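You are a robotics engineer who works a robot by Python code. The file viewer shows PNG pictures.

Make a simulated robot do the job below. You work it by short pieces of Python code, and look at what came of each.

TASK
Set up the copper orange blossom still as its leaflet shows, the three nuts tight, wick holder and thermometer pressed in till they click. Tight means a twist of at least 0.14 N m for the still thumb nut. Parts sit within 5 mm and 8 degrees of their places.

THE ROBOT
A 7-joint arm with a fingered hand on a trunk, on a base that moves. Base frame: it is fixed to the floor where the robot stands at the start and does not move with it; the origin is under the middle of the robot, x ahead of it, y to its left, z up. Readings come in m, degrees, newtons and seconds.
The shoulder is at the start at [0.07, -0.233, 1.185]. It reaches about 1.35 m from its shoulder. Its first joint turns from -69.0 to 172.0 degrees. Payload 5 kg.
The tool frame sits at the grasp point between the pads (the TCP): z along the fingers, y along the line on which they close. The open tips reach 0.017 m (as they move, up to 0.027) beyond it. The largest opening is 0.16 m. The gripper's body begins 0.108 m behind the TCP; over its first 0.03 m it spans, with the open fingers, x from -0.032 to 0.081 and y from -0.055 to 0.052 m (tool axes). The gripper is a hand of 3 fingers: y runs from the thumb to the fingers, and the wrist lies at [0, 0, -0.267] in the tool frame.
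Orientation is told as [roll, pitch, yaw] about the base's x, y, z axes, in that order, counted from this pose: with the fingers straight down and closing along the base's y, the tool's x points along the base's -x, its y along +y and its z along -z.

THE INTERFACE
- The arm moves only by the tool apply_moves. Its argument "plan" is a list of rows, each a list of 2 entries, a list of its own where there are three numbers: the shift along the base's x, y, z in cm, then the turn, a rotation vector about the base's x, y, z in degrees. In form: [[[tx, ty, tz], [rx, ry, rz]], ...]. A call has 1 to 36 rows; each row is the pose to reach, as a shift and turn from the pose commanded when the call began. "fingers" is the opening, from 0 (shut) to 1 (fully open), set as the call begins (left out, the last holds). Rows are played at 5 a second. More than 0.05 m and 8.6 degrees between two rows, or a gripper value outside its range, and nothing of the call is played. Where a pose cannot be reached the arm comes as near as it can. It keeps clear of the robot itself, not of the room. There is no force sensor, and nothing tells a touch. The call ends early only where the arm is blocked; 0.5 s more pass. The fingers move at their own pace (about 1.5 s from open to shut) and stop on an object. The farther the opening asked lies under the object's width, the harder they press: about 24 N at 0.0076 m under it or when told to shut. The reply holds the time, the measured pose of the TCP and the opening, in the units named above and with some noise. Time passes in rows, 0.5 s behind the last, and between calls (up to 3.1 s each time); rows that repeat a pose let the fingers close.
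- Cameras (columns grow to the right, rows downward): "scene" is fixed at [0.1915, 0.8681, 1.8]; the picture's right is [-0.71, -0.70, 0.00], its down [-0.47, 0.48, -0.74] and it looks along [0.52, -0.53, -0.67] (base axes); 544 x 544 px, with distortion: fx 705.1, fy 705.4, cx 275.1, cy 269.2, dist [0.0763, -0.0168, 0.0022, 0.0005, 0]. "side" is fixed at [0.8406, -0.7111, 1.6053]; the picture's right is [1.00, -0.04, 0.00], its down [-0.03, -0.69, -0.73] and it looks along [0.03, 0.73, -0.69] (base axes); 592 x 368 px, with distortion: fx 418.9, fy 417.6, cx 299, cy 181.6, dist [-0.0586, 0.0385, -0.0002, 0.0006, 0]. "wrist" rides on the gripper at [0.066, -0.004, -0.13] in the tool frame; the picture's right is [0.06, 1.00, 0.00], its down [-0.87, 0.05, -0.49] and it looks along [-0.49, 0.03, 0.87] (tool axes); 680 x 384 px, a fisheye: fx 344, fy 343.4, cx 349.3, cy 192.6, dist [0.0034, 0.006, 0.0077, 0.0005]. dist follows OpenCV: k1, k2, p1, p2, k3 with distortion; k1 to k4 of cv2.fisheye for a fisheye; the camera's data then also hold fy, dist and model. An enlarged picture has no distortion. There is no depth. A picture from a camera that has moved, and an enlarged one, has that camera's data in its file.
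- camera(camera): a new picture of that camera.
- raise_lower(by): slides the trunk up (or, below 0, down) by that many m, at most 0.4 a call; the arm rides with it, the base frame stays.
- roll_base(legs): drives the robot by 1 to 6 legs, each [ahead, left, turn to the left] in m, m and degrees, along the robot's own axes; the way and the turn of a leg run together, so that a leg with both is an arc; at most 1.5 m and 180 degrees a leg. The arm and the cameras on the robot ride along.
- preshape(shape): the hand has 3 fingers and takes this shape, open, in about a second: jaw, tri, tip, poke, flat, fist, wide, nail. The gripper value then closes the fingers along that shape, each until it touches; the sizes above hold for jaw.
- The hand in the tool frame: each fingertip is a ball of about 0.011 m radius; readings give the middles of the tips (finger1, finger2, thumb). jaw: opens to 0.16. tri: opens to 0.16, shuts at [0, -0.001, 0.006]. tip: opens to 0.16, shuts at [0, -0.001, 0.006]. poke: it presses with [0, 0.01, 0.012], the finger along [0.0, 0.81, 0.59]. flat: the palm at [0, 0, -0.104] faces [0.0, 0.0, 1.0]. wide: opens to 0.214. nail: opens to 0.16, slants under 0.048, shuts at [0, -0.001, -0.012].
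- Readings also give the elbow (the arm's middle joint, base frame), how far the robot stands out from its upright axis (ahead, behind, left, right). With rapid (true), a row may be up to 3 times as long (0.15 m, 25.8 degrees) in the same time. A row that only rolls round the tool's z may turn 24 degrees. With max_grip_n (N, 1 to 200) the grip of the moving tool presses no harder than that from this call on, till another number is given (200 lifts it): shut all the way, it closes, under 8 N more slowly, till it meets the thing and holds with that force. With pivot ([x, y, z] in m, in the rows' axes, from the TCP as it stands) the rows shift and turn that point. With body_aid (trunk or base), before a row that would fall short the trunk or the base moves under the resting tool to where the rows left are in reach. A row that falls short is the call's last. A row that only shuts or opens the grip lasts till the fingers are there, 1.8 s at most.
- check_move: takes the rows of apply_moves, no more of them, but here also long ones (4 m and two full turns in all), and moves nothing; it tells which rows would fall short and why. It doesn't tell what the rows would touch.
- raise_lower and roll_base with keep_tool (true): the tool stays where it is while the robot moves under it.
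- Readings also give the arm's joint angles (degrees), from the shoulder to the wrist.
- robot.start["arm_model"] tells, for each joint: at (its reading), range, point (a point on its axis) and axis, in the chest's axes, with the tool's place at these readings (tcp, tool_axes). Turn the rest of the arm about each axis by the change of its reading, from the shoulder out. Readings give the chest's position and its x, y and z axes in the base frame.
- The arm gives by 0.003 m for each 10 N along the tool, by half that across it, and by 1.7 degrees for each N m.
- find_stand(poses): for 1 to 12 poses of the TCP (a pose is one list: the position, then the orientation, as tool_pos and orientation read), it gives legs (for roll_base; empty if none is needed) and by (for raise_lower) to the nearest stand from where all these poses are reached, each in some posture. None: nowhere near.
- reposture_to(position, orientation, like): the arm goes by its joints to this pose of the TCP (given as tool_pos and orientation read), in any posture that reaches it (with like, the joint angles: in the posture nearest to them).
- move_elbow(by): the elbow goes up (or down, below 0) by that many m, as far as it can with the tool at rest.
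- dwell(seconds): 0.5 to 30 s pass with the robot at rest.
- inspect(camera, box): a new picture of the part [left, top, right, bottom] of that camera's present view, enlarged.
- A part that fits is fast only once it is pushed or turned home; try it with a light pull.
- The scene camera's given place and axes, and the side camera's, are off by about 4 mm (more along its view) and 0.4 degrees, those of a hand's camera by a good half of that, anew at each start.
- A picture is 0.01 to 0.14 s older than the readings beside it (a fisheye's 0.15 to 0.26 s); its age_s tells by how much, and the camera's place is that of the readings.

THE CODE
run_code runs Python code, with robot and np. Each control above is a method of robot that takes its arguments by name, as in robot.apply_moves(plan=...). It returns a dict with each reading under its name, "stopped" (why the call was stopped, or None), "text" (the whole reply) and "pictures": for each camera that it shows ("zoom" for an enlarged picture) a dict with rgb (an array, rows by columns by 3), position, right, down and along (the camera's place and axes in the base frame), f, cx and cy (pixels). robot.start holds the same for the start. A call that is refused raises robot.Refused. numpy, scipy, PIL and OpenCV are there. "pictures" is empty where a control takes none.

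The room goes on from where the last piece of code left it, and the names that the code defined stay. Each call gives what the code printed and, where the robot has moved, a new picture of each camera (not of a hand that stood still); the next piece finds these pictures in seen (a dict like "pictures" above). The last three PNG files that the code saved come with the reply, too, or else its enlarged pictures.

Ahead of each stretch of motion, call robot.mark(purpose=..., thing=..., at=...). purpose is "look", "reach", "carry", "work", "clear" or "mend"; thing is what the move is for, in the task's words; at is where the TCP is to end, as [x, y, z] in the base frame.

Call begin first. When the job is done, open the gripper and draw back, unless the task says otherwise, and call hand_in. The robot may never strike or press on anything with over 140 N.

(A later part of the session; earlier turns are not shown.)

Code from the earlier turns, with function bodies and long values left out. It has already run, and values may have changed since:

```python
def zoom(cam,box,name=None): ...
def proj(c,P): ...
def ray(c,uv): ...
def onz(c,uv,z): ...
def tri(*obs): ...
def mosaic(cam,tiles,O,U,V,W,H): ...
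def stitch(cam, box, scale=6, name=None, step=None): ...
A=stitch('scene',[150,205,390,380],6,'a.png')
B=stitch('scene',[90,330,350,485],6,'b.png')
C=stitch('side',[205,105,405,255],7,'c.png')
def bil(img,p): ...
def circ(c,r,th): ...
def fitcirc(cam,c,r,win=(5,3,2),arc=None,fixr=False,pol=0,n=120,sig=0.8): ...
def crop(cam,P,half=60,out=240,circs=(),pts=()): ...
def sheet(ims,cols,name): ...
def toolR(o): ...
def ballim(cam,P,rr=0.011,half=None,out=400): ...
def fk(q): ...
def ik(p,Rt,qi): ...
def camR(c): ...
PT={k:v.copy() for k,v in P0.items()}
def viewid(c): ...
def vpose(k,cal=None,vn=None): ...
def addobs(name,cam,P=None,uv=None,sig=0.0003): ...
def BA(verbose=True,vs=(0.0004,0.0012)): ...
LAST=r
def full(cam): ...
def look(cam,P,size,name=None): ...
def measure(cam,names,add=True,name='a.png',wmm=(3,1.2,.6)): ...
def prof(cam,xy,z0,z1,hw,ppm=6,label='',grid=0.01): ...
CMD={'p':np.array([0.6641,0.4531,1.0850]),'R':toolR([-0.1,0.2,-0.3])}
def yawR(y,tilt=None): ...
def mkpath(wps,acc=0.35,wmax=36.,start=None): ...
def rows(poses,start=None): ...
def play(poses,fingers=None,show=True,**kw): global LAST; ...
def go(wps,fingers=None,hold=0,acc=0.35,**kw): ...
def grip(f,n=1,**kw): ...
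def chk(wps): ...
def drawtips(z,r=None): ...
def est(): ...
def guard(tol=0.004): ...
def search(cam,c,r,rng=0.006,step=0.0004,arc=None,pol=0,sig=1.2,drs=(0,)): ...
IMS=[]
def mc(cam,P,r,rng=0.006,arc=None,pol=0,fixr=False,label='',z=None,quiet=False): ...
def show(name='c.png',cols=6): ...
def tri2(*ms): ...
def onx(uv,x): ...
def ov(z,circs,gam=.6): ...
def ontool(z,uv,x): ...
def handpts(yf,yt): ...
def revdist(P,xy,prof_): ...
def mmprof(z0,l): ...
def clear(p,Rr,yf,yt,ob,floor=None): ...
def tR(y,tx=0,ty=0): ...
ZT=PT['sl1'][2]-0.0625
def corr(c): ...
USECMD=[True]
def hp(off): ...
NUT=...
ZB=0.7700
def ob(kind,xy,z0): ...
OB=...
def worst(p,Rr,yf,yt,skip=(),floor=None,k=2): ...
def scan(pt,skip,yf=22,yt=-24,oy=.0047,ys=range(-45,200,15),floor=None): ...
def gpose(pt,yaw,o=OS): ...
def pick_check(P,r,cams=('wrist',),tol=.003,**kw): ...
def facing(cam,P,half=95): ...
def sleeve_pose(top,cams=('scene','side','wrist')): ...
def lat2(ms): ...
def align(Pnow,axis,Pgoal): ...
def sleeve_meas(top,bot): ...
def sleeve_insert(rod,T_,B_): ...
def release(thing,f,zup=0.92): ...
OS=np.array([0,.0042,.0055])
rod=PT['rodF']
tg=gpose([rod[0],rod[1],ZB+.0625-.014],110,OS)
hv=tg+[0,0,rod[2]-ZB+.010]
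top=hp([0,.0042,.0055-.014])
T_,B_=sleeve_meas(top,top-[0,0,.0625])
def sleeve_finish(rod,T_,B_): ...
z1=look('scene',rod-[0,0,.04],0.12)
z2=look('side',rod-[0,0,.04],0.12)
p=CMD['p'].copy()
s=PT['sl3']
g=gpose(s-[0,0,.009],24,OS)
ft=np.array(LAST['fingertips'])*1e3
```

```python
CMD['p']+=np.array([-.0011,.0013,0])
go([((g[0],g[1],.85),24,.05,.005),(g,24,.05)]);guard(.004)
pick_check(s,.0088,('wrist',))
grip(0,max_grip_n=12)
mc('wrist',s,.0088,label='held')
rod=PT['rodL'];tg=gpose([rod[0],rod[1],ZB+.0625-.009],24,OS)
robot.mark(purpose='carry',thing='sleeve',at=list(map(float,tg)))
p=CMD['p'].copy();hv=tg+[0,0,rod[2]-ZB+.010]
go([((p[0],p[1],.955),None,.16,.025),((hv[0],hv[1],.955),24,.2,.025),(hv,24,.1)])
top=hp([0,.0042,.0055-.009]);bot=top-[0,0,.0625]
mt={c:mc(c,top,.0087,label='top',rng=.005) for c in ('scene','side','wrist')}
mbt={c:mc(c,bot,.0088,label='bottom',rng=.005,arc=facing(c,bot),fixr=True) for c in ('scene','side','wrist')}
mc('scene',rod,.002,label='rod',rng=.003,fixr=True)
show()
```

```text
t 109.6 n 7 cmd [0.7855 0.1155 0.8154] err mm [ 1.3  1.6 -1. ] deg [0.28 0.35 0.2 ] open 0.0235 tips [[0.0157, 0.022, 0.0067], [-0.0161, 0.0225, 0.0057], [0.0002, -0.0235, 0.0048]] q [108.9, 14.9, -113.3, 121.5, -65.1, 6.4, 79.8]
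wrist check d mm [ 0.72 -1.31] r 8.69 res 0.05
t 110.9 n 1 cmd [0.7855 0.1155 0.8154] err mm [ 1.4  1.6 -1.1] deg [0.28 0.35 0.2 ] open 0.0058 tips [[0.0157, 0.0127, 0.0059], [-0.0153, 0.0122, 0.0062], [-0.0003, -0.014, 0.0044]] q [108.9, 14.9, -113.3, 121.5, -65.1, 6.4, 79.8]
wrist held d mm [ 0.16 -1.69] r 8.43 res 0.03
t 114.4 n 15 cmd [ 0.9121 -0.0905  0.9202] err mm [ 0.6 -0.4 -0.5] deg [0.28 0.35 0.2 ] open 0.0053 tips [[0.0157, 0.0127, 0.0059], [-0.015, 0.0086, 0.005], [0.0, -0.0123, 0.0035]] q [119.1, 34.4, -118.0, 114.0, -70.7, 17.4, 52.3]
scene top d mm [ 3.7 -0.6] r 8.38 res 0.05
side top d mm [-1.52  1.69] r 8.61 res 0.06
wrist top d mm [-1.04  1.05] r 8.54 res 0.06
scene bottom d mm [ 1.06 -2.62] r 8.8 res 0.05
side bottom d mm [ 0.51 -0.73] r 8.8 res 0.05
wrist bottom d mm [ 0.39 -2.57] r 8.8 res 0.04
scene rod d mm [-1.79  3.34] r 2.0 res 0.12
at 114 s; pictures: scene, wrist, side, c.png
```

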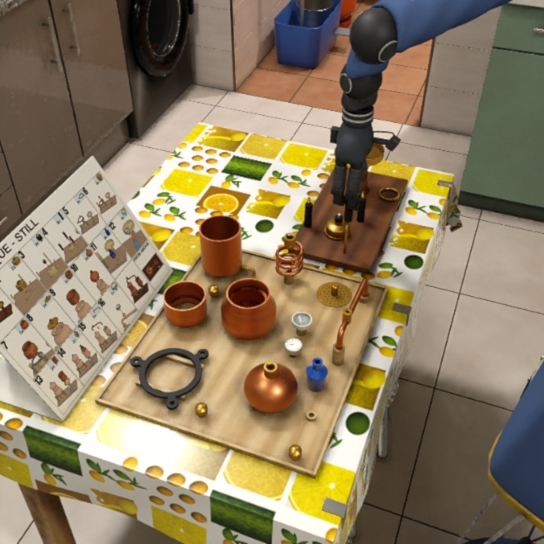

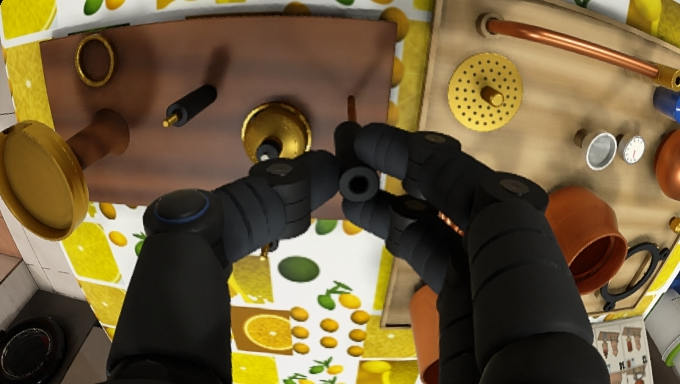

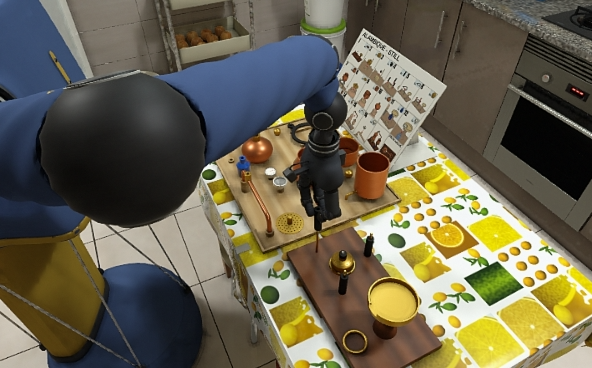

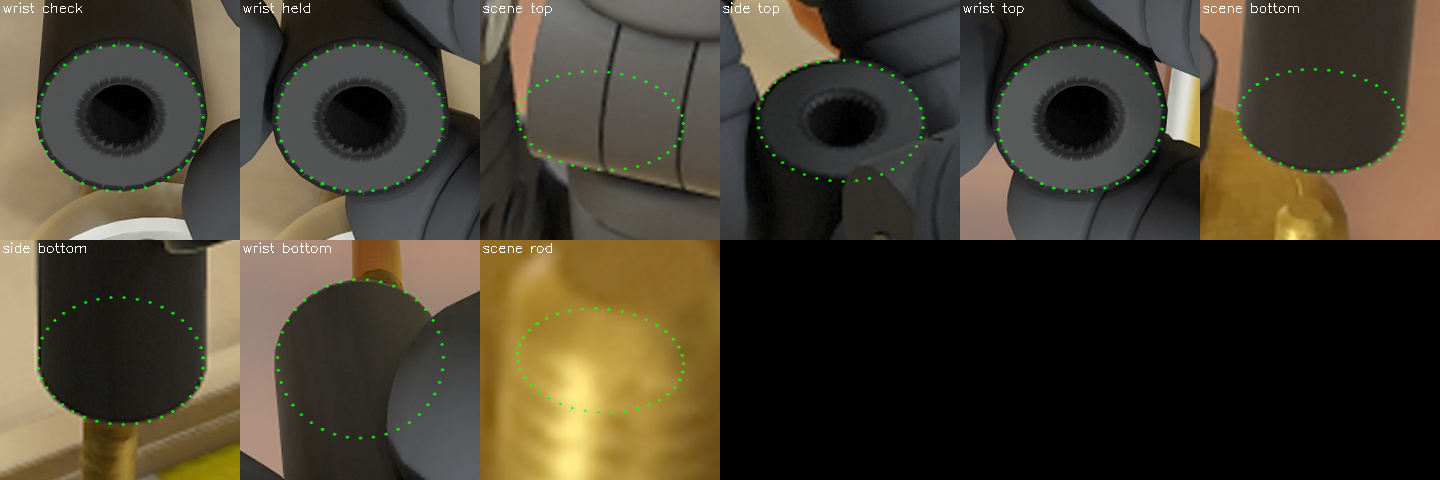

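```python
def sleeve_meas2(top,bot):
    mb=[mc(c,bot,.0088,label='bottom',rng=.005,arc=facing(c,bot),fixr=True) for c in ('scene','side')]
    B_=tri2(*mb)[0];B_[:2]=lat2(mb);t=np.array([top[0],top[1],B_[2]+.0625])
    ts=mc('side',t,.0087,label='top',rng=.005)[1];tw=mc('wrist',t,.0087,label='top',rng=.005)[1];bw=mc('wrist',B_,.0088,label='bottom',rng=.005,arc=facing('wrist',B_),fixr=True)[1]
    T_=B_+((ts-B_)+(tw-bw))/2;print('bottom',B_.round(4),'lean',np.degrees((ts-B_)[:2]/.0625).round(1),np.degrees((tw-bw)[:2]/.0625).round(1));return T_,B_
T_,B_=sleeve_meas2(top,bot);IMS.clear()
goal=rod+[0,0,.003];p1,R1=align(B_,T_-B_,goal)
go([(p1,R1,.025)])
T_,B_=sleeve_meas2(goal+[0,0,.0625],goal);print('off mm',((B_-goal)*1e3).round(2))
assert np.linalg.norm((B_-goal)[:2])<.003
goal=rod+[0,0,.002];p1,R1=align(B_,T_-B_,goal)
go([(p1,R1,.015,0.001),(p1-[0,0,.012],R1,.02)]);guard(.0035)
T_,B_=sleeve_meas2(goal+[0,0,.0505],goal-[0,0,.012]);print('off mm',((B_-goal)*1e3).round(2))
assert abs(B_[2]-goal[2]+.012)<.002
go([(CMD['p']+[0,0,ZB-B_[2]+.0003],None,.06)]);guard(.0035)
mc('side',[rod[0],rod[1],ZB+.0625],.0087,label='top');show()
z1=look('scene',rod-[0,0,.04],0.12);z2=look('side',rod-[0,0,.04],0.12);sheet([z1['rgb'],z2['rgb']],2,'a.png')
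```

```text
scene bottom d mm [ 1.06 -2.62] r 8.8 res 0.06
side bottom d mm [ 0.51 -0.74] r 8.8 res 0.05
side top d mm [-1.51  1.03] r 8.43 res 0.09
wrist top d mm [-1.59  0.73] r 8.38 res 0.08
wrist bottom d mm [-0.26 -0.96] r 8.8 res 0.04
bottom [ 0.9108 -0.0885  0.8622] lean [-1.8  2.5] [-1.6  3.1]
t 115.3 n 2 cmd [ 0.9134 -0.0917  0.912 ] err mm [ 0.8 -0.1 -1.3] deg [0.23 0.03 0.29] open 0.0057 tips [[0.0157, 0.0127, 0.0059], [-0.015, 0.0094, 0.0053], [0.0, -0.0123, 0.0035]] q [117.9, 36.1, -117.7, 113.3, -69.2, 18.5, 50.7]
scene bottom d mm [-0.44 -0.12] r 8.8 res 0.04
side bottom d mm [-0.25 -0.52] r 8.8 res 0.04
side top d mm [-0.47 -0.86] r 8.64 res 0.08
wrist top d mm [-0.04 -0.46] r 8.7 res 0.11
wrist bottom d mm [ 0.1 -0.5] r 8.8 res 0.03
bottom [ 0.9102 -0.0871  0.854 ] lean [-0.2 -0.4] [0.1 0.4]
off mm [-0.23 -0.39 -0.22]
t 116.3 n 4 cmd [ 0.9137 -0.0913  0.8992] err mm [ 1.7  0.3 -0.7] deg [ 0.25 -0.04  0.29] open 0.0057 tips [[0.0157, 0.0127, 0.0059], [-0.015, 0.0094, 0.0053], [0.0, -0.0123, 0.0035]] q [117.4, 35.8, -118.6, 113.2, -68.2, 17.7, 50.8]
scene bottom d mm [ 1.09 -0.25] r 8.8 res 0.03
side bottom d mm [0.56 1.11] r 8.8 res 0.03
side top d mm [0.27 0.19] r 8.61 res 0.09
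wrist top d mm [-0.04 -0.31] r 8.64 res 0.11
wrist bottom d mm [-0.54 -0.98] r 8.8 res 0.04
bottom [ 0.9109 -0.0862  0.8419] lean [-0.2 -0.3] [0.  0.1]
off mm [  0.5    0.54 -11.25]
t 118.3 n 7 cmd [ 0.9137 -0.0913  0.8275] err mm [ 0.6 -0.3 -0.4] deg [ 0.25 -0.04  0.29] open 0.0058 tips [[0.0145, 0.013, 0.0052], [-0.015, 0.0094, 0.0053], [0.0, -0.0123, 0.0035]] q [112.2, 35.3, -120.7, 112.7, -64.8, 12.2, 50.5]
side top d mm [0.04 0.54] r 8.64 res 0.08
at 118 s; pictures: scene, wrist, side, c.png, a.png
```

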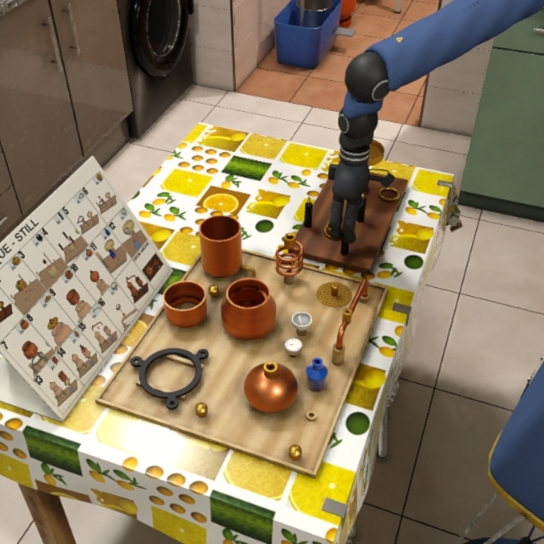

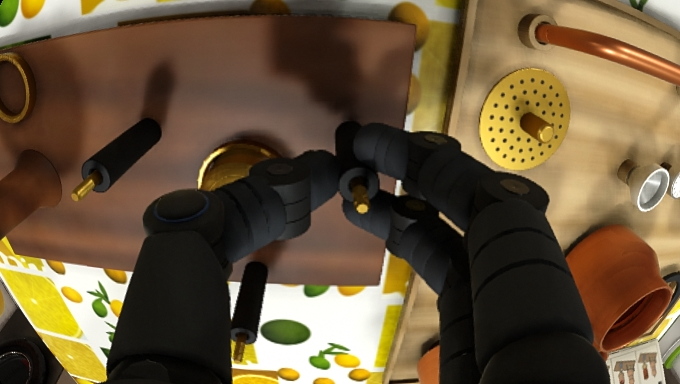

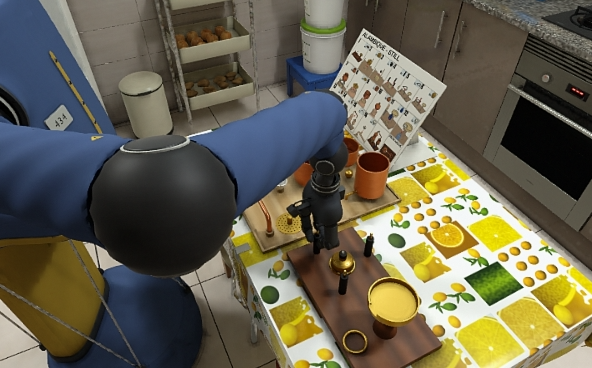

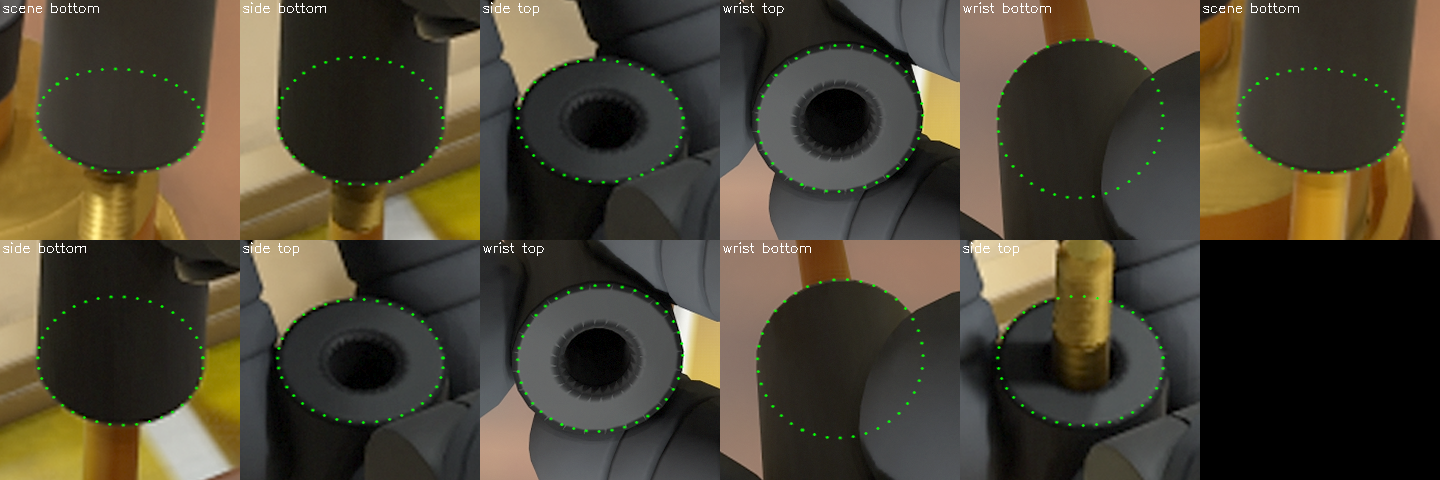

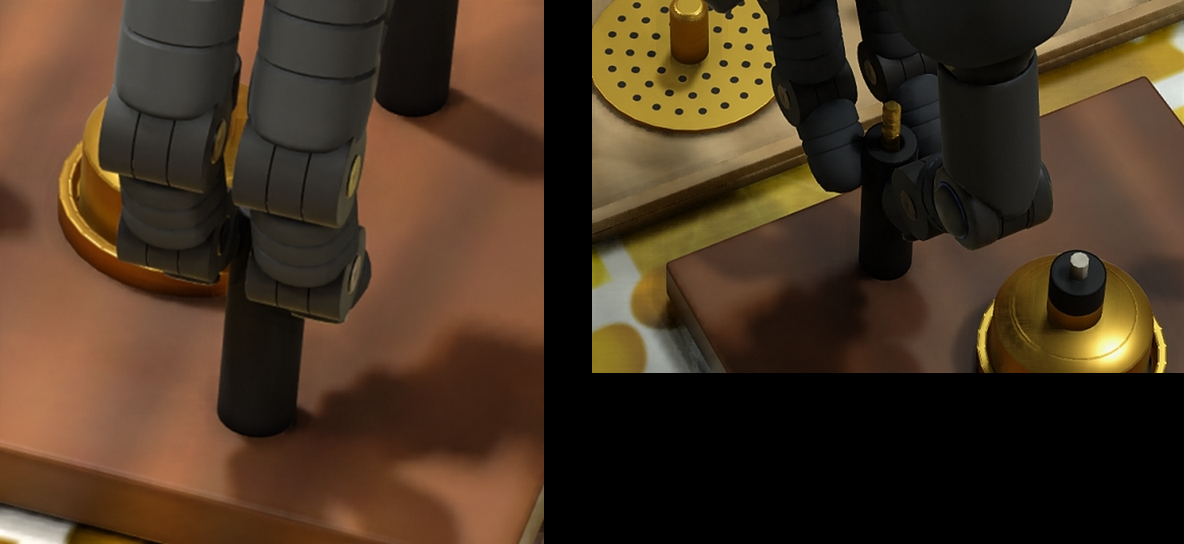

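```python
rc=np.mean([PT[k] for k in ('ringA','ringB','ringC')],0);print(rc,[np.degrees(np.arctan2(*(PT[k]-rc)[1::-1])).round(2) for k in ('ringA','ringB','ringC')],[np.linalg.norm(PT[k]-rc).round(4) for k in ('ringA','ringB','ringC')])
ctr=np.mean([PT[k] for k in ['rodF','rodR','rodL']],0);print([np.degrees(np.arctan2(*(PT[k]-ctr)[1::-1])).round(2) for k in ('rodL','rodF','rodR')],[np.linalg.norm(PT[k]-ctr).round(4) for k in ('rodL','rodF','rodR')])
release('sleeve',.14)
OB.pop('sl3');OB['sL']=ob('sleeve',PT['rodL'],ZB)
p=CMD['p'].copy();go([((p[0],p[1]+.003,.915),None,.15)])
g=np.array([rc[0],rc[1],0.7765])
robot.mark(purpose='reach',thing='ring',at=list(map(float,g)))
go([((p[0],p[1]+.06,.945),None,.2,.04),((g[0],g[1],.935),16,.24,.06),((g[0],g[1],.825),16,.12)],fingers=.85);est()
for k in ('ringA','ringB','ringC'):
    for cam in ['scene','wrist']: mc(cam,PT[k],.0108,label=k,rng=.005)
mc('wrist',rc,.060,label='outer',rng=.004);mc('wrist',rc,.048,label='inner',rng=.004);show()
z1=look('scene',PT['ringB'],0.06);sheet([prof(z1,PT['ringB'][:2],.745,.79,.02,ppm=10,grid=.005),look('wrist',rc,.22)['rgb']],2,'a.png')
```

```text
[0.91926726 0.39960072 0.77255263] [np.float64(143.41), np.float64(23.36), np.float64(-96.53)] [np.float64(0.0721), np.float64(0.072), np.float64(0.072)]
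[np.float64(143.71), np.float64(23.73), np.float64(-96.32)] [np.float64(0.0719), np.float64(0.0719), np.float64(0.0719)]
t 119.8 n 1 cmd [ 0.9137 -0.0913  0.8275] err mm [ 0.8 -0.3 -0.7] deg [ 0.25 -0.04  0.29] open 0.0228 tips [[0.0153, 0.022, 0.0061], [-0.0147, 0.0228, 0.0056], [-0.0005, -0.0235, 0.0053]] q [112.2, 35.3, -120.7, 112.7, -64.8, 12.2, 50.5]
t 121.4 n 6 cmd [ 0.9137 -0.0883  0.915 ] err mm [ 1.3  0.6 -0.4] deg [ 0.25 -0.04  0.29] open 0.0225 tips [[0.0153, 0.022, 0.0061], [-0.0147, 0.0228, 0.0056], [-0.0005, -0.0235, 0.0053]] q [118.4, 35.6, -118.1, 113.1, -68.8, 18.9, 50.9]
t 126.2 n 18 cmd [0.9193 0.3996 0.825 ] err mm [-0.9 -2.1  0. ] deg [0.19 0.06 0.1 ] open 0.1349 tips [[0.0154, 0.0789, 0.0064], [-0.0147, 0.0781, 0.0061], [-0.001, -0.0803, 0.0053]] q [106.4, -13.2, -112.5, 78.6, -67.0, 20.6, 76.5]
bias mm: reading [-0.9 -2.1  0. ] camera [ 1.2 -1.2 -0.2]
scene ringA d mm [-0.01 -0.15] r 10.5 res 0.03
wrist ringA d mm [0.24 0.85] r 10.96 res 0.03
scene ringB d mm [ 3.2  -1.96] r 11.59 res 0.06
wrist ringB d mm [0.43 1.05] r 10.98 res 0.06
scene ringC d mm [-0.27  0.02] r 10.86 res 0.04
wrist ringC d mm [0.31 0.67] r 10.94 res 0.02
wrist outer d mm [-1.74  1.11] r 59.89 res 0.14
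wrist inner d mm [0.33 0.8 ] r 47.5 res 0.04
at 126 s; pictures: scene, wrist, side, c.png, a.png
```

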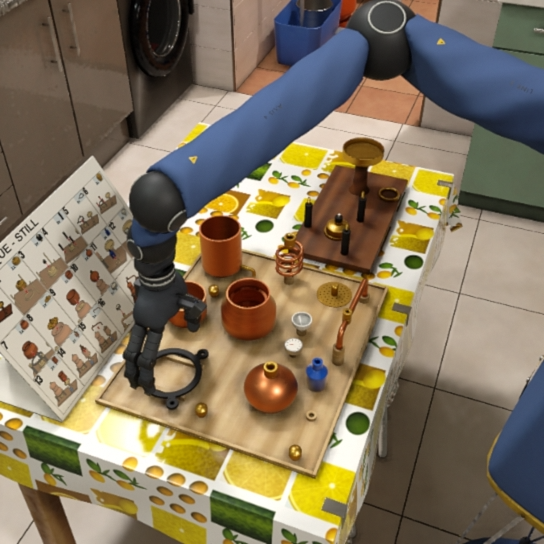

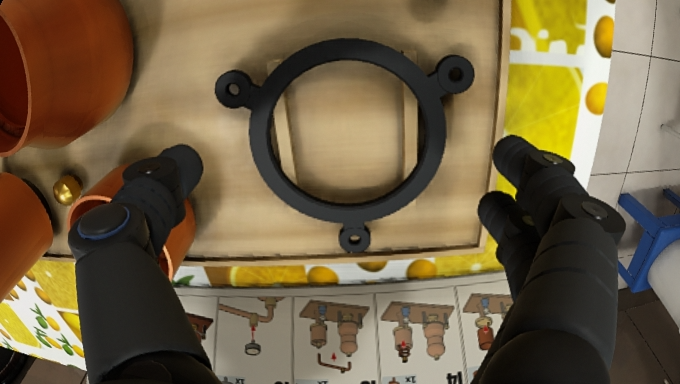

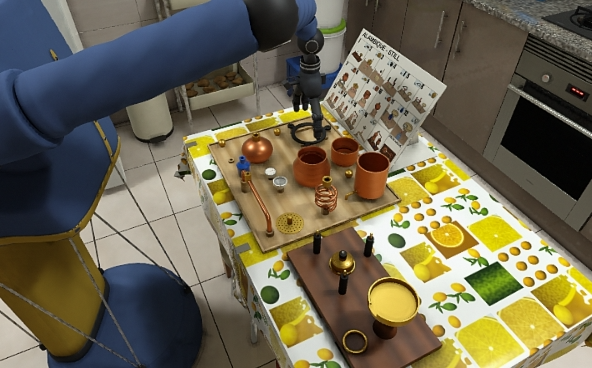

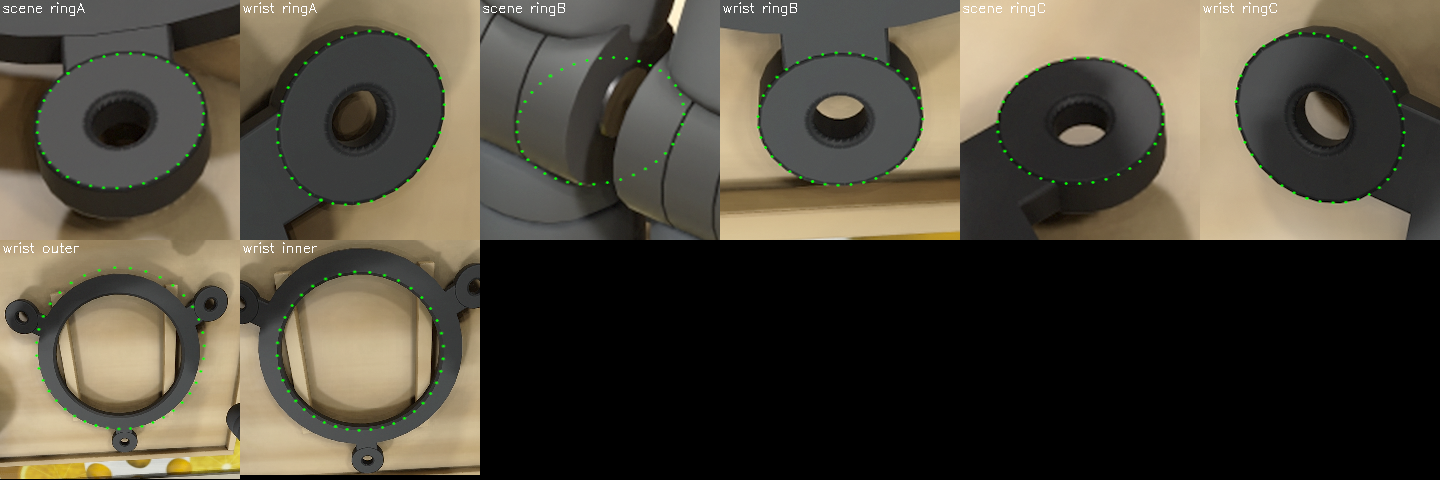

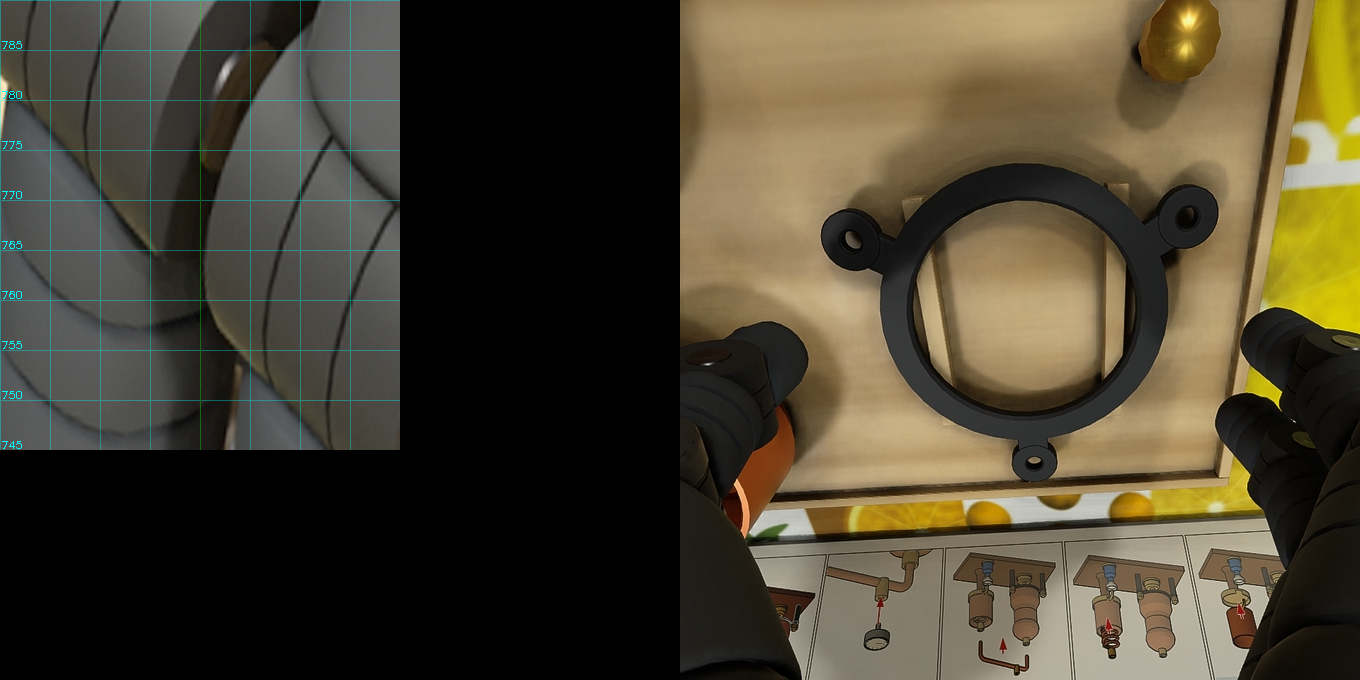

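```python
CMD['p']-=np.array([.0003,.0007,0])
g=np.array([rc[0],rc[1],0.7758])
go([(g+[0,0,.02],17,.05,0),(g,17,.03)],fingers=.80);est();guard(.004)
for k in ('ringA','ringB','ringC'): pick_check(PT[k],.0108)
IMS.clear()
grip(0,max_grip_n=20);est()
for k in ('ringA','ringB','ringC'): mc('wrist',PT[k],.0108,label=k,rng=.005)
show()
z1=look('scene',rc,0.2);z2=look('side',rc,0.2);sheet([drawtips(z1),drawtips(z2)],2,'a.png')
```

```text
t 127.9 n 7 cmd [0.9193 0.3996 0.7758] err mm [ 2.1 -1.2  0.1] deg [-0.32  0.01  0.2 ] open 0.1279 tips [[0.0147, 0.0742, 0.0059], [-0.0145, 0.0745, 0.0067], [0.0004, -0.0756, 0.0047]] q [103.0, -14.3, -114.6, 76.9, -65.7, 18.1, 75.1]
bias mm: reading [ 2.1 -1.2  0.1] camera [ 2.1 -0.3 -1.2]
wrist check d mm [-2.07 -0.24] r 10.92 res 0.03
wrist check d mm [-2.29 -0.  ] r 11.03 res 0.05
wrist check d mm [-2.32  0.11] r 10.94 res 0.03
t 129.4 n 1 cmd [0.9193 0.3996 0.7758] err mm [ 3.5 -0.6  0.2] deg [0.  0.  0.1] open 0.1072 tips [[0.0156, 0.0636, 0.0065], [-0.0149, 0.0637, 0.0058], [-0.0005, -0.0668, 0.0045]] q [103.0, -14.2, -114.5, 76.8, -65.6, 18.1, 75.0]
bias mm: reading [ 3.5 -0.6  0.2] camera [ 1.8  0.7 -1.1]
wrist ringA d mm [-1.7  -1.73] r 11.01 res 0.03
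wrist ringB d mm [-0.84 -1.54] r 11.14 res 0.05
wrist ringC d mm [-1.49 -2.26] r 11.0 res 0.02
at 129 s; pictures: scene, wrist, side, c.png, a.png
```

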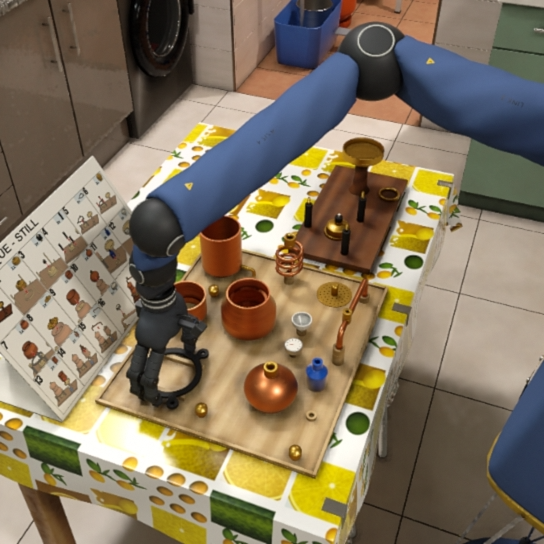

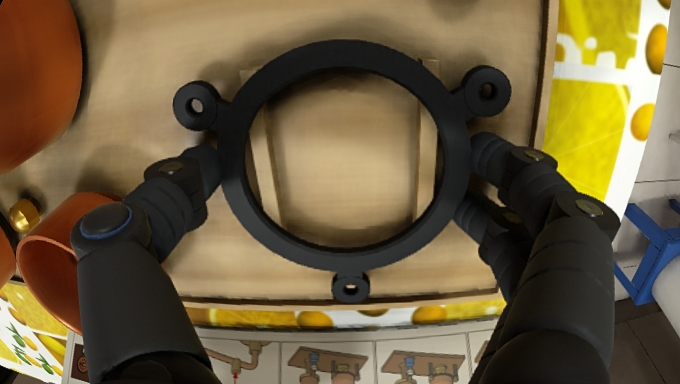

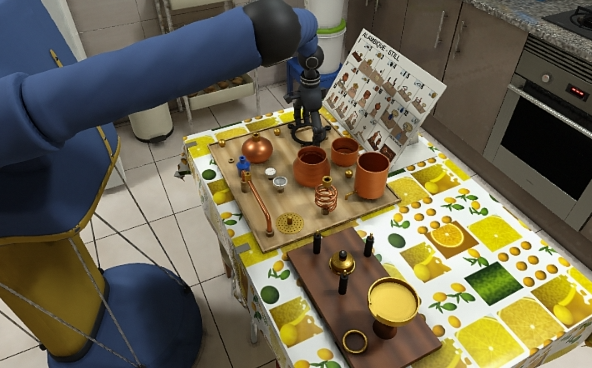

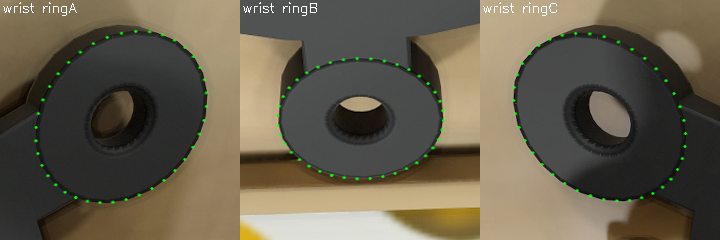

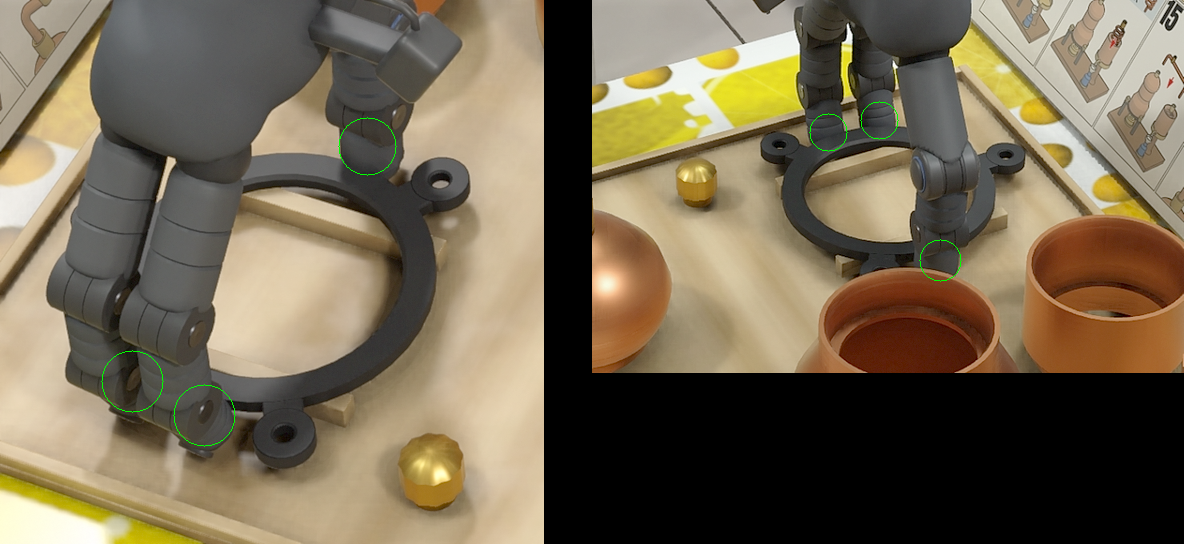

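```python
tg=np.array([ctr[0],ctr[1],ZB+.0625+.006+.0033])
robot.mark(purpose='carry',thing='ring',at=list(map(float,tg)))
p=CMD['p'].copy();go([(p+[0,0,.04],None,.07)]);est()
LUG={k:PT[k]+[0,0,.04] for k in ('ringA','ringB','ringC')}
mw={k:mc('wrist',v,.0108,label=k,rng=.005) for k,v in LUG.items()}
ms={k:mc('scene',v,.0108,label=k,rng=.005) for k,v in LUG.items() if k!='ringB'}
md={k:mc('side',v,.0108,label=k,rng=.005) for k,v in LUG.items()}
for k in LUG: print(k,tri2(*[m[k] for m in (ms,md) if k in m]+([mw[k]] if k=='ringB' else [])),LUG[k].round(4))
show()
```

```text
t 130.7 n 4 cmd [0.9193 0.3996 0.8158] err mm [ 2.7 -0.4 -0.5] deg [-0.03  0.1   0.1 ] open 0.1048 tips [[0.0145, 0.0624, 0.0053], [-0.0147, 0.0614, 0.006], [-0.0005, -0.0668, 0.0045]] q [105.8, -13.6, -112.9, 77.9, -66.9, 20.2, 75.3]
bias mm: reading [ 2.7 -0.4 -0.5] camera [ 2.7 -1.5 -0.9]
wrist ringA d mm [-1.92 -1.27] r 11.02 res 0.03
wrist ringB d mm [-1.34 -1.41] r 11.05 res 0.04
wrist ringC d mm [-2.05 -1.86] r 10.95 res 0.02
scene ringA d mm [ 0.27 -2.04] r 10.72 res 0.04
scene ringC d mm [-0.45 -1.84] r 10.78 res 0.04
side ringA d mm [ 0.06 -1.8 ] r 10.81 res 0.04
side ringB d mm [-0.1  -1.92] r 10.92 res 0.06
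side ringC d mm [-0.47 -2.07] r 10.8 res 0.05
ringA (array([0.86148026, 0.44059685, 0.81274654]), array([0.05, 0.05])) [0.8614 0.4426 0.8126]
ringB (array([0.98525272, 0.42725983, 0.81151013]), array([0.25, 0.25])) [0.9853 0.4281 0.8125]
ringC (array([0.91065244, 0.32619542, 0.81247659]), array([0.04, 0.04])) [0.9111 0.3281 0.8126]
at 131 s; pictures: scene, wrist, side, c.png
```

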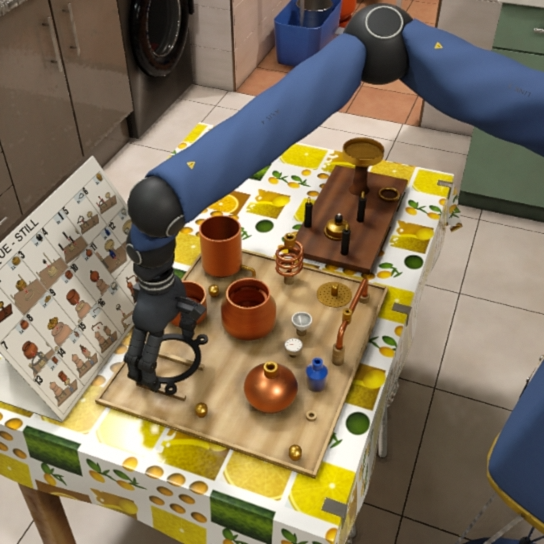

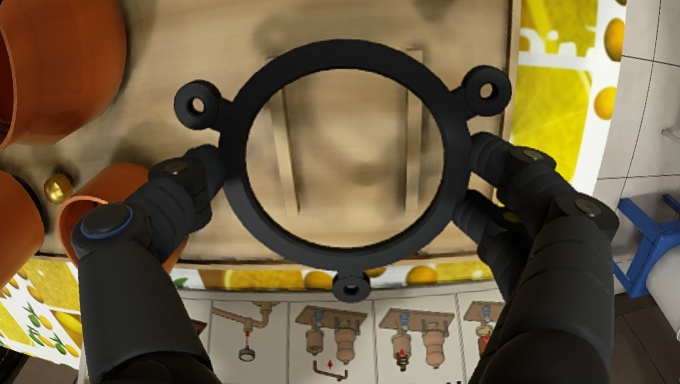

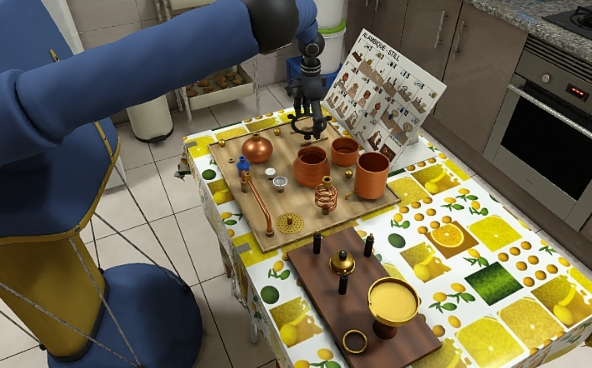

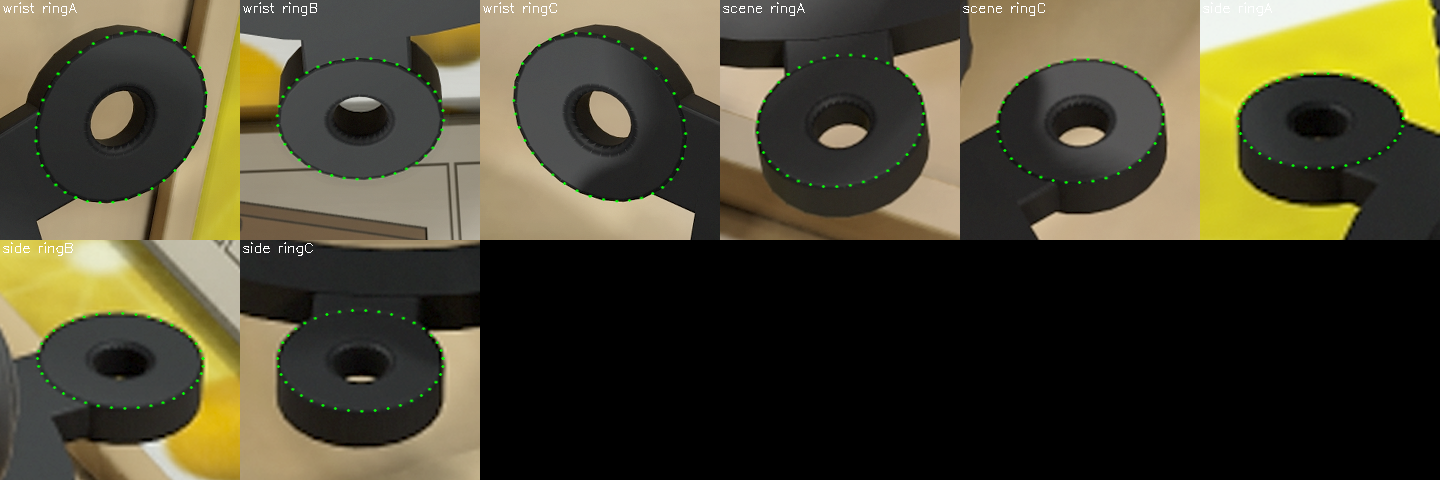

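```python
p=CMD['p'].copy();hv=np.array([ctr[0]+.001,ctr[1]+.002,0.8667])
go([((p[0],p[1],.935),None,.15,.05),((hv[0],hv[1],.935),17.4,.2,.04),(hv,17.4,.08)],acc=.28);est()
RODS=['rodL','rodF','rodR']
def ring_meas(ztop,quiet=False):
    out={}
    for k in RODS:
        v=np.array([PT[k][0],PT[k][1],ztop]);out[k]={c:mc(c,v,.0108,label=k,rng=.005,quiet=quiet) for c in ('scene','side','wrist')}
    return out
RMs_=ring_meas(0.8632);show(cols=3)
```

```text
t 136.7 n 25 cmd [ 0.9693 -0.1272  0.8667] err mm [ 1.9 -0.4  0.9] deg [ 0.25 -0.13  0.1 ] open 0.1047 tips [[0.0145, 0.0624, 0.0053], [-0.0147, 0.0614, 0.006], [-0.0005, -0.0668, 0.0045]] q [115.8, 34.4, -122.5, 106.4, -67.6, 15.0, 51.3]
bias mm: reading [ 1.9 -0.4  0.9] camera [ 1.7 -1.3  0.1]
scene rodL d mm [0.07 0.06] r 10.63 res 0.06
side rodL d mm [0.03 0.43] r 10.81 res 0.04
wrist rodL d mm [-1.12  0.6 ] r 11.02 res 0.03
scene rodF d mm [ 0.74 -0.32] r 10.76 res 0.05
side rodF d mm [0.34 0.57] r 10.87 res 0.04
wrist rodF d mm [0.2  0.76] r 11.09 res 0.04
scene rodR d mm [-0.32  0.79] r 10.92 res 0.04
side rodR d mm [0.05 0.14] r 10.81 res 0.06
wrist rodR d mm [-0.73 -0.03] r 11.0 res 0.02
at 137 s; pictures: scene, wrist, side, c.png
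```

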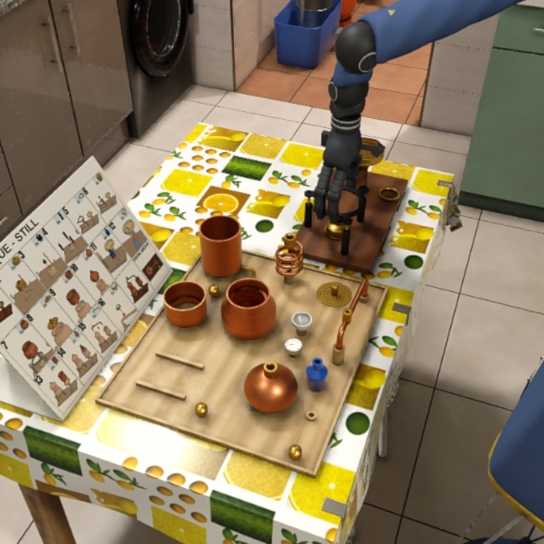

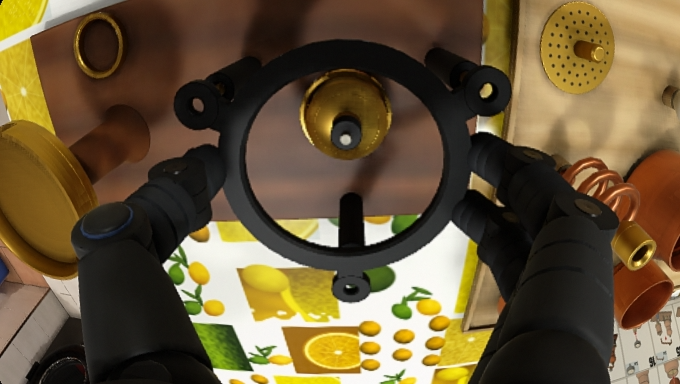

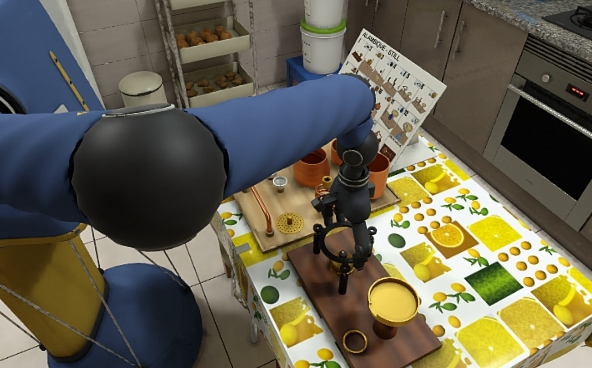

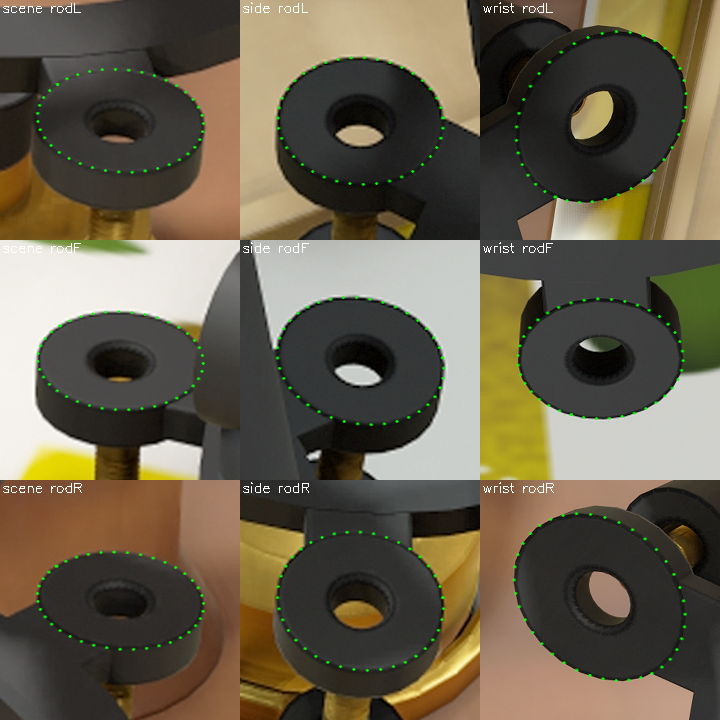

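```python
def ring_tri(M): return np.array([tri2(M[k]['scene'],M[k]['side'])[0] for k in RODS])
Hh=ring_tri(RMs_);Rd=np.array([PT[k] for k in RODS]);print(((Hh-Rd)*1e3).round(2))
d=(Rd-Hh).mean(0)*[1,1,0];p=CMD['p'].copy();z0=Hh[:,2].mean()
go([(p+d-[0,0,.004],None,.02,.002),(p+d-[0,0,.0115],None,.015)]);guard(.004)
Hh=ring_tri(ring_meas(z0-.0115,True));IMS.clear();print(((Hh-Rd)*1e3).round(2))
assert np.ptp(Hh[:,2])<.002 and abs(Hh[:,2].mean()-z0+.0115)<.0015
go([(CMD['p']+[0,0,ZB+.0685-Hh[:,2].mean()],None,.025)]);est()
Hh=ring_tri(ring_meas(ZB+.0685,True));print(Hh.round(4));show(cols=3)
```

```text
[[-0.03  0.25 12.2 ]
 [ 0.25  0.19 12.49]
 [ 0.06  0.36 11.57]]
t 137.9 n 4 cmd [ 0.9692 -0.1275  0.8552] err mm [1.8 0.1 0.9] deg [ 0.25 -0.13  0.1 ] open 0.1047 tips [[0.0145, 0.0624, 0.0053], [-0.0147, 0.0614, 0.006], [-0.0005, -0.0668, 0.0045]] q [114.8, 34.3, -122.6, 106.2, -67.1, 14.2, 51.2]
[[0.28 0.52 1.05]
 [0.49 0.41 1.31]
 [0.29 0.6  0.44]]
t 139.1 n 4 cmd [ 0.9692 -0.1275  0.8416] err mm [ 1.3 -0.6  0.9] deg [ 0.16 -0.16  0.1 ] open 0.1049 tips [[0.0145, 0.0624, 0.0053], [-0.0147, 0.0614, 0.006], [-0.0005, -0.0668, 0.0045]] q [113.8, 34.3, -122.8, 106.1, -66.6, 13.2, 51.3]
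bias mm: reading [ 1.3 -0.6  0.9] camera [ 1.2 -0.4 -0.2]
[[ 0.9105 -0.0862  0.8387]
 [ 1.0344 -0.0999  0.8385]
 [ 0.9606 -0.2003  0.838 ]]
at 139 s; pictures: scene, wrist, side, c.png
```

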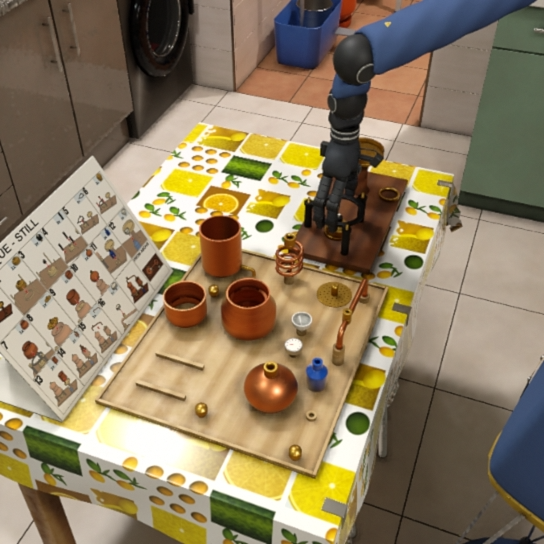

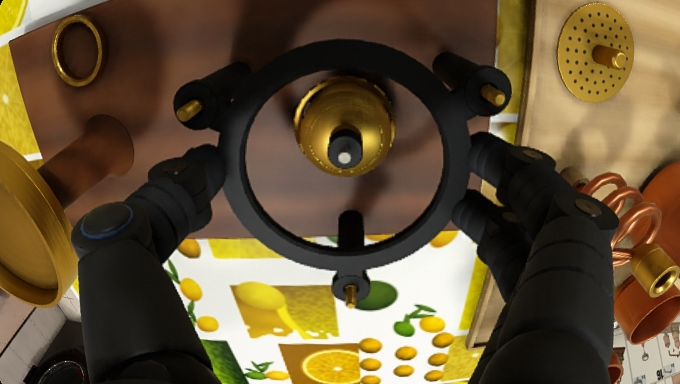

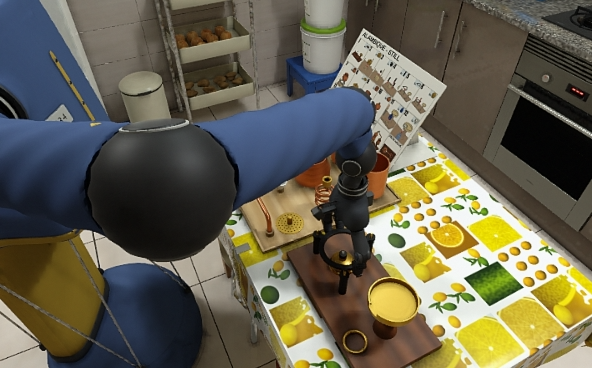

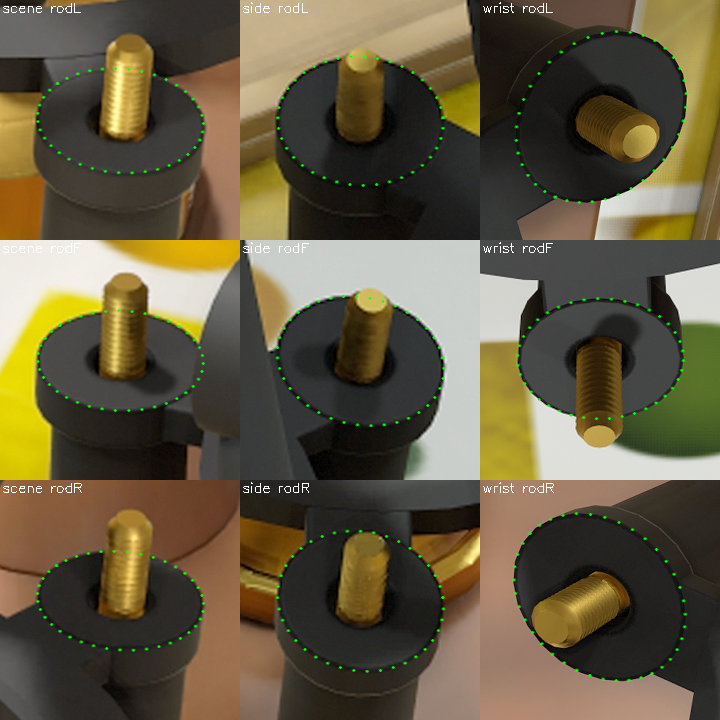

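```python
USECMD[0]=False
Ac,Bc,Cc=[corr(x) for x in (A,B,C)];USECMD[0]=True
for k,v in NUT.items():
    v=np.array([v[0],v[1],ZT+.0188])
    ms=[mc(c,v,.0108,label=k,rng=.003,z=z_,arc=None) for c,z_ in ([('scene',None),('side',Cc)] if k!='n1' else [('scene',None)])]
show()
for k in NUT:
    print(k);scan([NUT[k][0],NUT[k][1],ZT+.016],[k],yf=24,yt=-25,oy=.003,ys=range(-90,240,10) if k=='n3' else range(-45,200,30))
p0=CMD['p']
for k in RODS:
    for sgn,ys in ((1,(100,170,200,215,230,245)),(-1,(-40,-70,-85,-100,-115))):
        ps=[(p0+[0,0,.05],CMD['R'])]+[(np.array([*PT[k][:2],.865]),yawR(y)) for y in (17,)+ys]
        print(k,ys,robot.check_move(plan=rows(ps))['text'].split('\n')[0])
```

```text
scene n1 d mm [ 1.1  -0.64] r 10.97 res 0.11
scene n2 d mm [-0.03 -0.28] r 11.01 res 0.11
side n2 d mm [-0.33  0.56] r 10.98 res 0.11
scene n3 d mm [0.53 0.3 ] r 11.0 res 0.08
side n3 d mm [0.29 0.81] r 10.98 res 0.12
n1
-45 [('helmet', 50.1), ('n2', 120.2)]
-15 [('helmet', 65.2), ('bottle', 93.7)]
15 [('helmet', 47.1), ('bottle', 70.9)]
45 [('helmet', 24.9), ('bottle', 71.3)]
75 [('helmet', 22.1), ('bottle', 94.5)]
105 [('helmet', 41.4), ('n2', 107.8)]
135 [('helmet', 63.9), ('bottle', 108.1)]
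165 [('helmet', 54.6), ('bottle', 88.0)]
195 [('helmet', 36.5), ('bottle', 78.7)]
n2
-45 [('helmet', 21.9), ('n1', 118.2)]
-15 [('helmet', 20.6), ('pot', 123.8)]
15 [('helmet', 40.5), ('pot', 105.3)]
45 [('helmet', 62.5), ('pot', 109.0)]
75 [('helmet', 50.6), ('n1', 121.2)]
105 [('helmet', 32.9), ('n1', 120.7)]
135 [('helmet', 24.5), ('n1', 120.2)]
165 [('helmet', 24.7), ('pot', 122.0)]
195 [('helmet', 31.6), ('pot', 115.6)]
n3
-90 [('pot', -11.6), ('cooler', -2.6)]
-80 [('pot', -8.3), ('cooler', 4.9)]
-70 [('pot', -1.3), ('column', 6.9)]
-60 [('column', 1.1), ('pot', 5.7)]
-50 [('column', -6.3), ('pot', 13.1)]
-40 [('column', -14.0), ('pot', 21.6)]
-30 [('column', -18.0), ('cooler', 19.8)]
-20 [('column', -20.7), ('cooler', 11.4)]
-10 [('column', -20.3), ('cooler', 2.2)]
0 [('column', -16.9), ('cooler', -8.8)]
10 [('cooler', -20.1), ('column', -18.6)]
20 [('cooler', -30.5), ('column', -20.9)]
30 [('cooler', -38.1), ('column', -20.0)]
40 [('cooler', -38.9), ('column', -16.2)]
50 [('cooler', -32.2), ('column', -11.0)]
60 [('cooler', -22.1), ('column', -3.1)]
70 [('cooler', -10.9), ('pot', -2.2)]
80 [('pot', -1.1), ('cooler', 0.3)]
90 [('pot', 0.6), ('cooler', 9.9)]
100 [('pot', -1.8), ('column', 16.8)]
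110 [('pot', -2.0), ('column', 21.3)]
120 [('pot', 0.2), ('column', 14.7)]
130 [('pot', 4.2), ('column', 7.2)]
140 [('column', -1.8), ('pot', 9.8)]
150 [('column', -11.0), ('cooler', 6.2)]
160 [('column', -15.9), ('cooler', -1.1)]
170 [('column', -21.2), ('cooler', -10.2)]
180 [('column', -21.9), ('cooler', -18.8)]
190 [('cooler', -25.5), ('column', -21.9)]
200 [('cooler', -28.2), ('column', -19.3)]
210 [('cooler', -26.0), ('column', -14.0)]
220 [('cooler', -25.1), ('column', -7.3)]
230 [('cooler', -28.2), ('column', 1.9)]
rodL (100, 170, 200, 215, 230, 245) would fall short: row 5, 6, 7, 8 (row 5: joint 5, 7 at its end (1 is at the shoulder); short by 0.002 m and 61.0 degrees; another posture of the arm reaches the last pose; with body_aid the robot looks for a place from which the rows are in reach)
rodL (-40, -70, -85, -100, -115) would fall short: row 7 (row 7: joint 5, 7 at its end (1 is at the shoulder); short by 0.002 m and 16.0 degrees; another posture of the arm reaches the last pose; with body_aid the robot looks for a place from which the rows are in reach)
rodF (100, 170, 200, 215, 230, 245) would fall short: row 5, 6, 7, 8 (row 5: joint 5, 7 at its end (1 is at the shoulder); short by 0.001 m and 46.0 degrees; another posture of the arm reaches the last pose; with body_aid the robot looks for a place from which the rows are in reach)
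rodF (-40, -70, -85, -100, -115) every row is in reach
rodR (100, 170, 200, 215, 230, 245) would fall short: row 5, 6, 7, 8 (row 5: joint 5, 7 at its end (1 is at the shoulder); short by 0.001 m and 46.0 degrees; the last pose is in reach with the trunk moved by 0.1 m; with body_aid the robot looks for a place from which the rows are in reach)
rodR (-40, -70, -85, -100, -115) every row is in reach
at 139 s; pictures: scene, wrist, side, c.png
```

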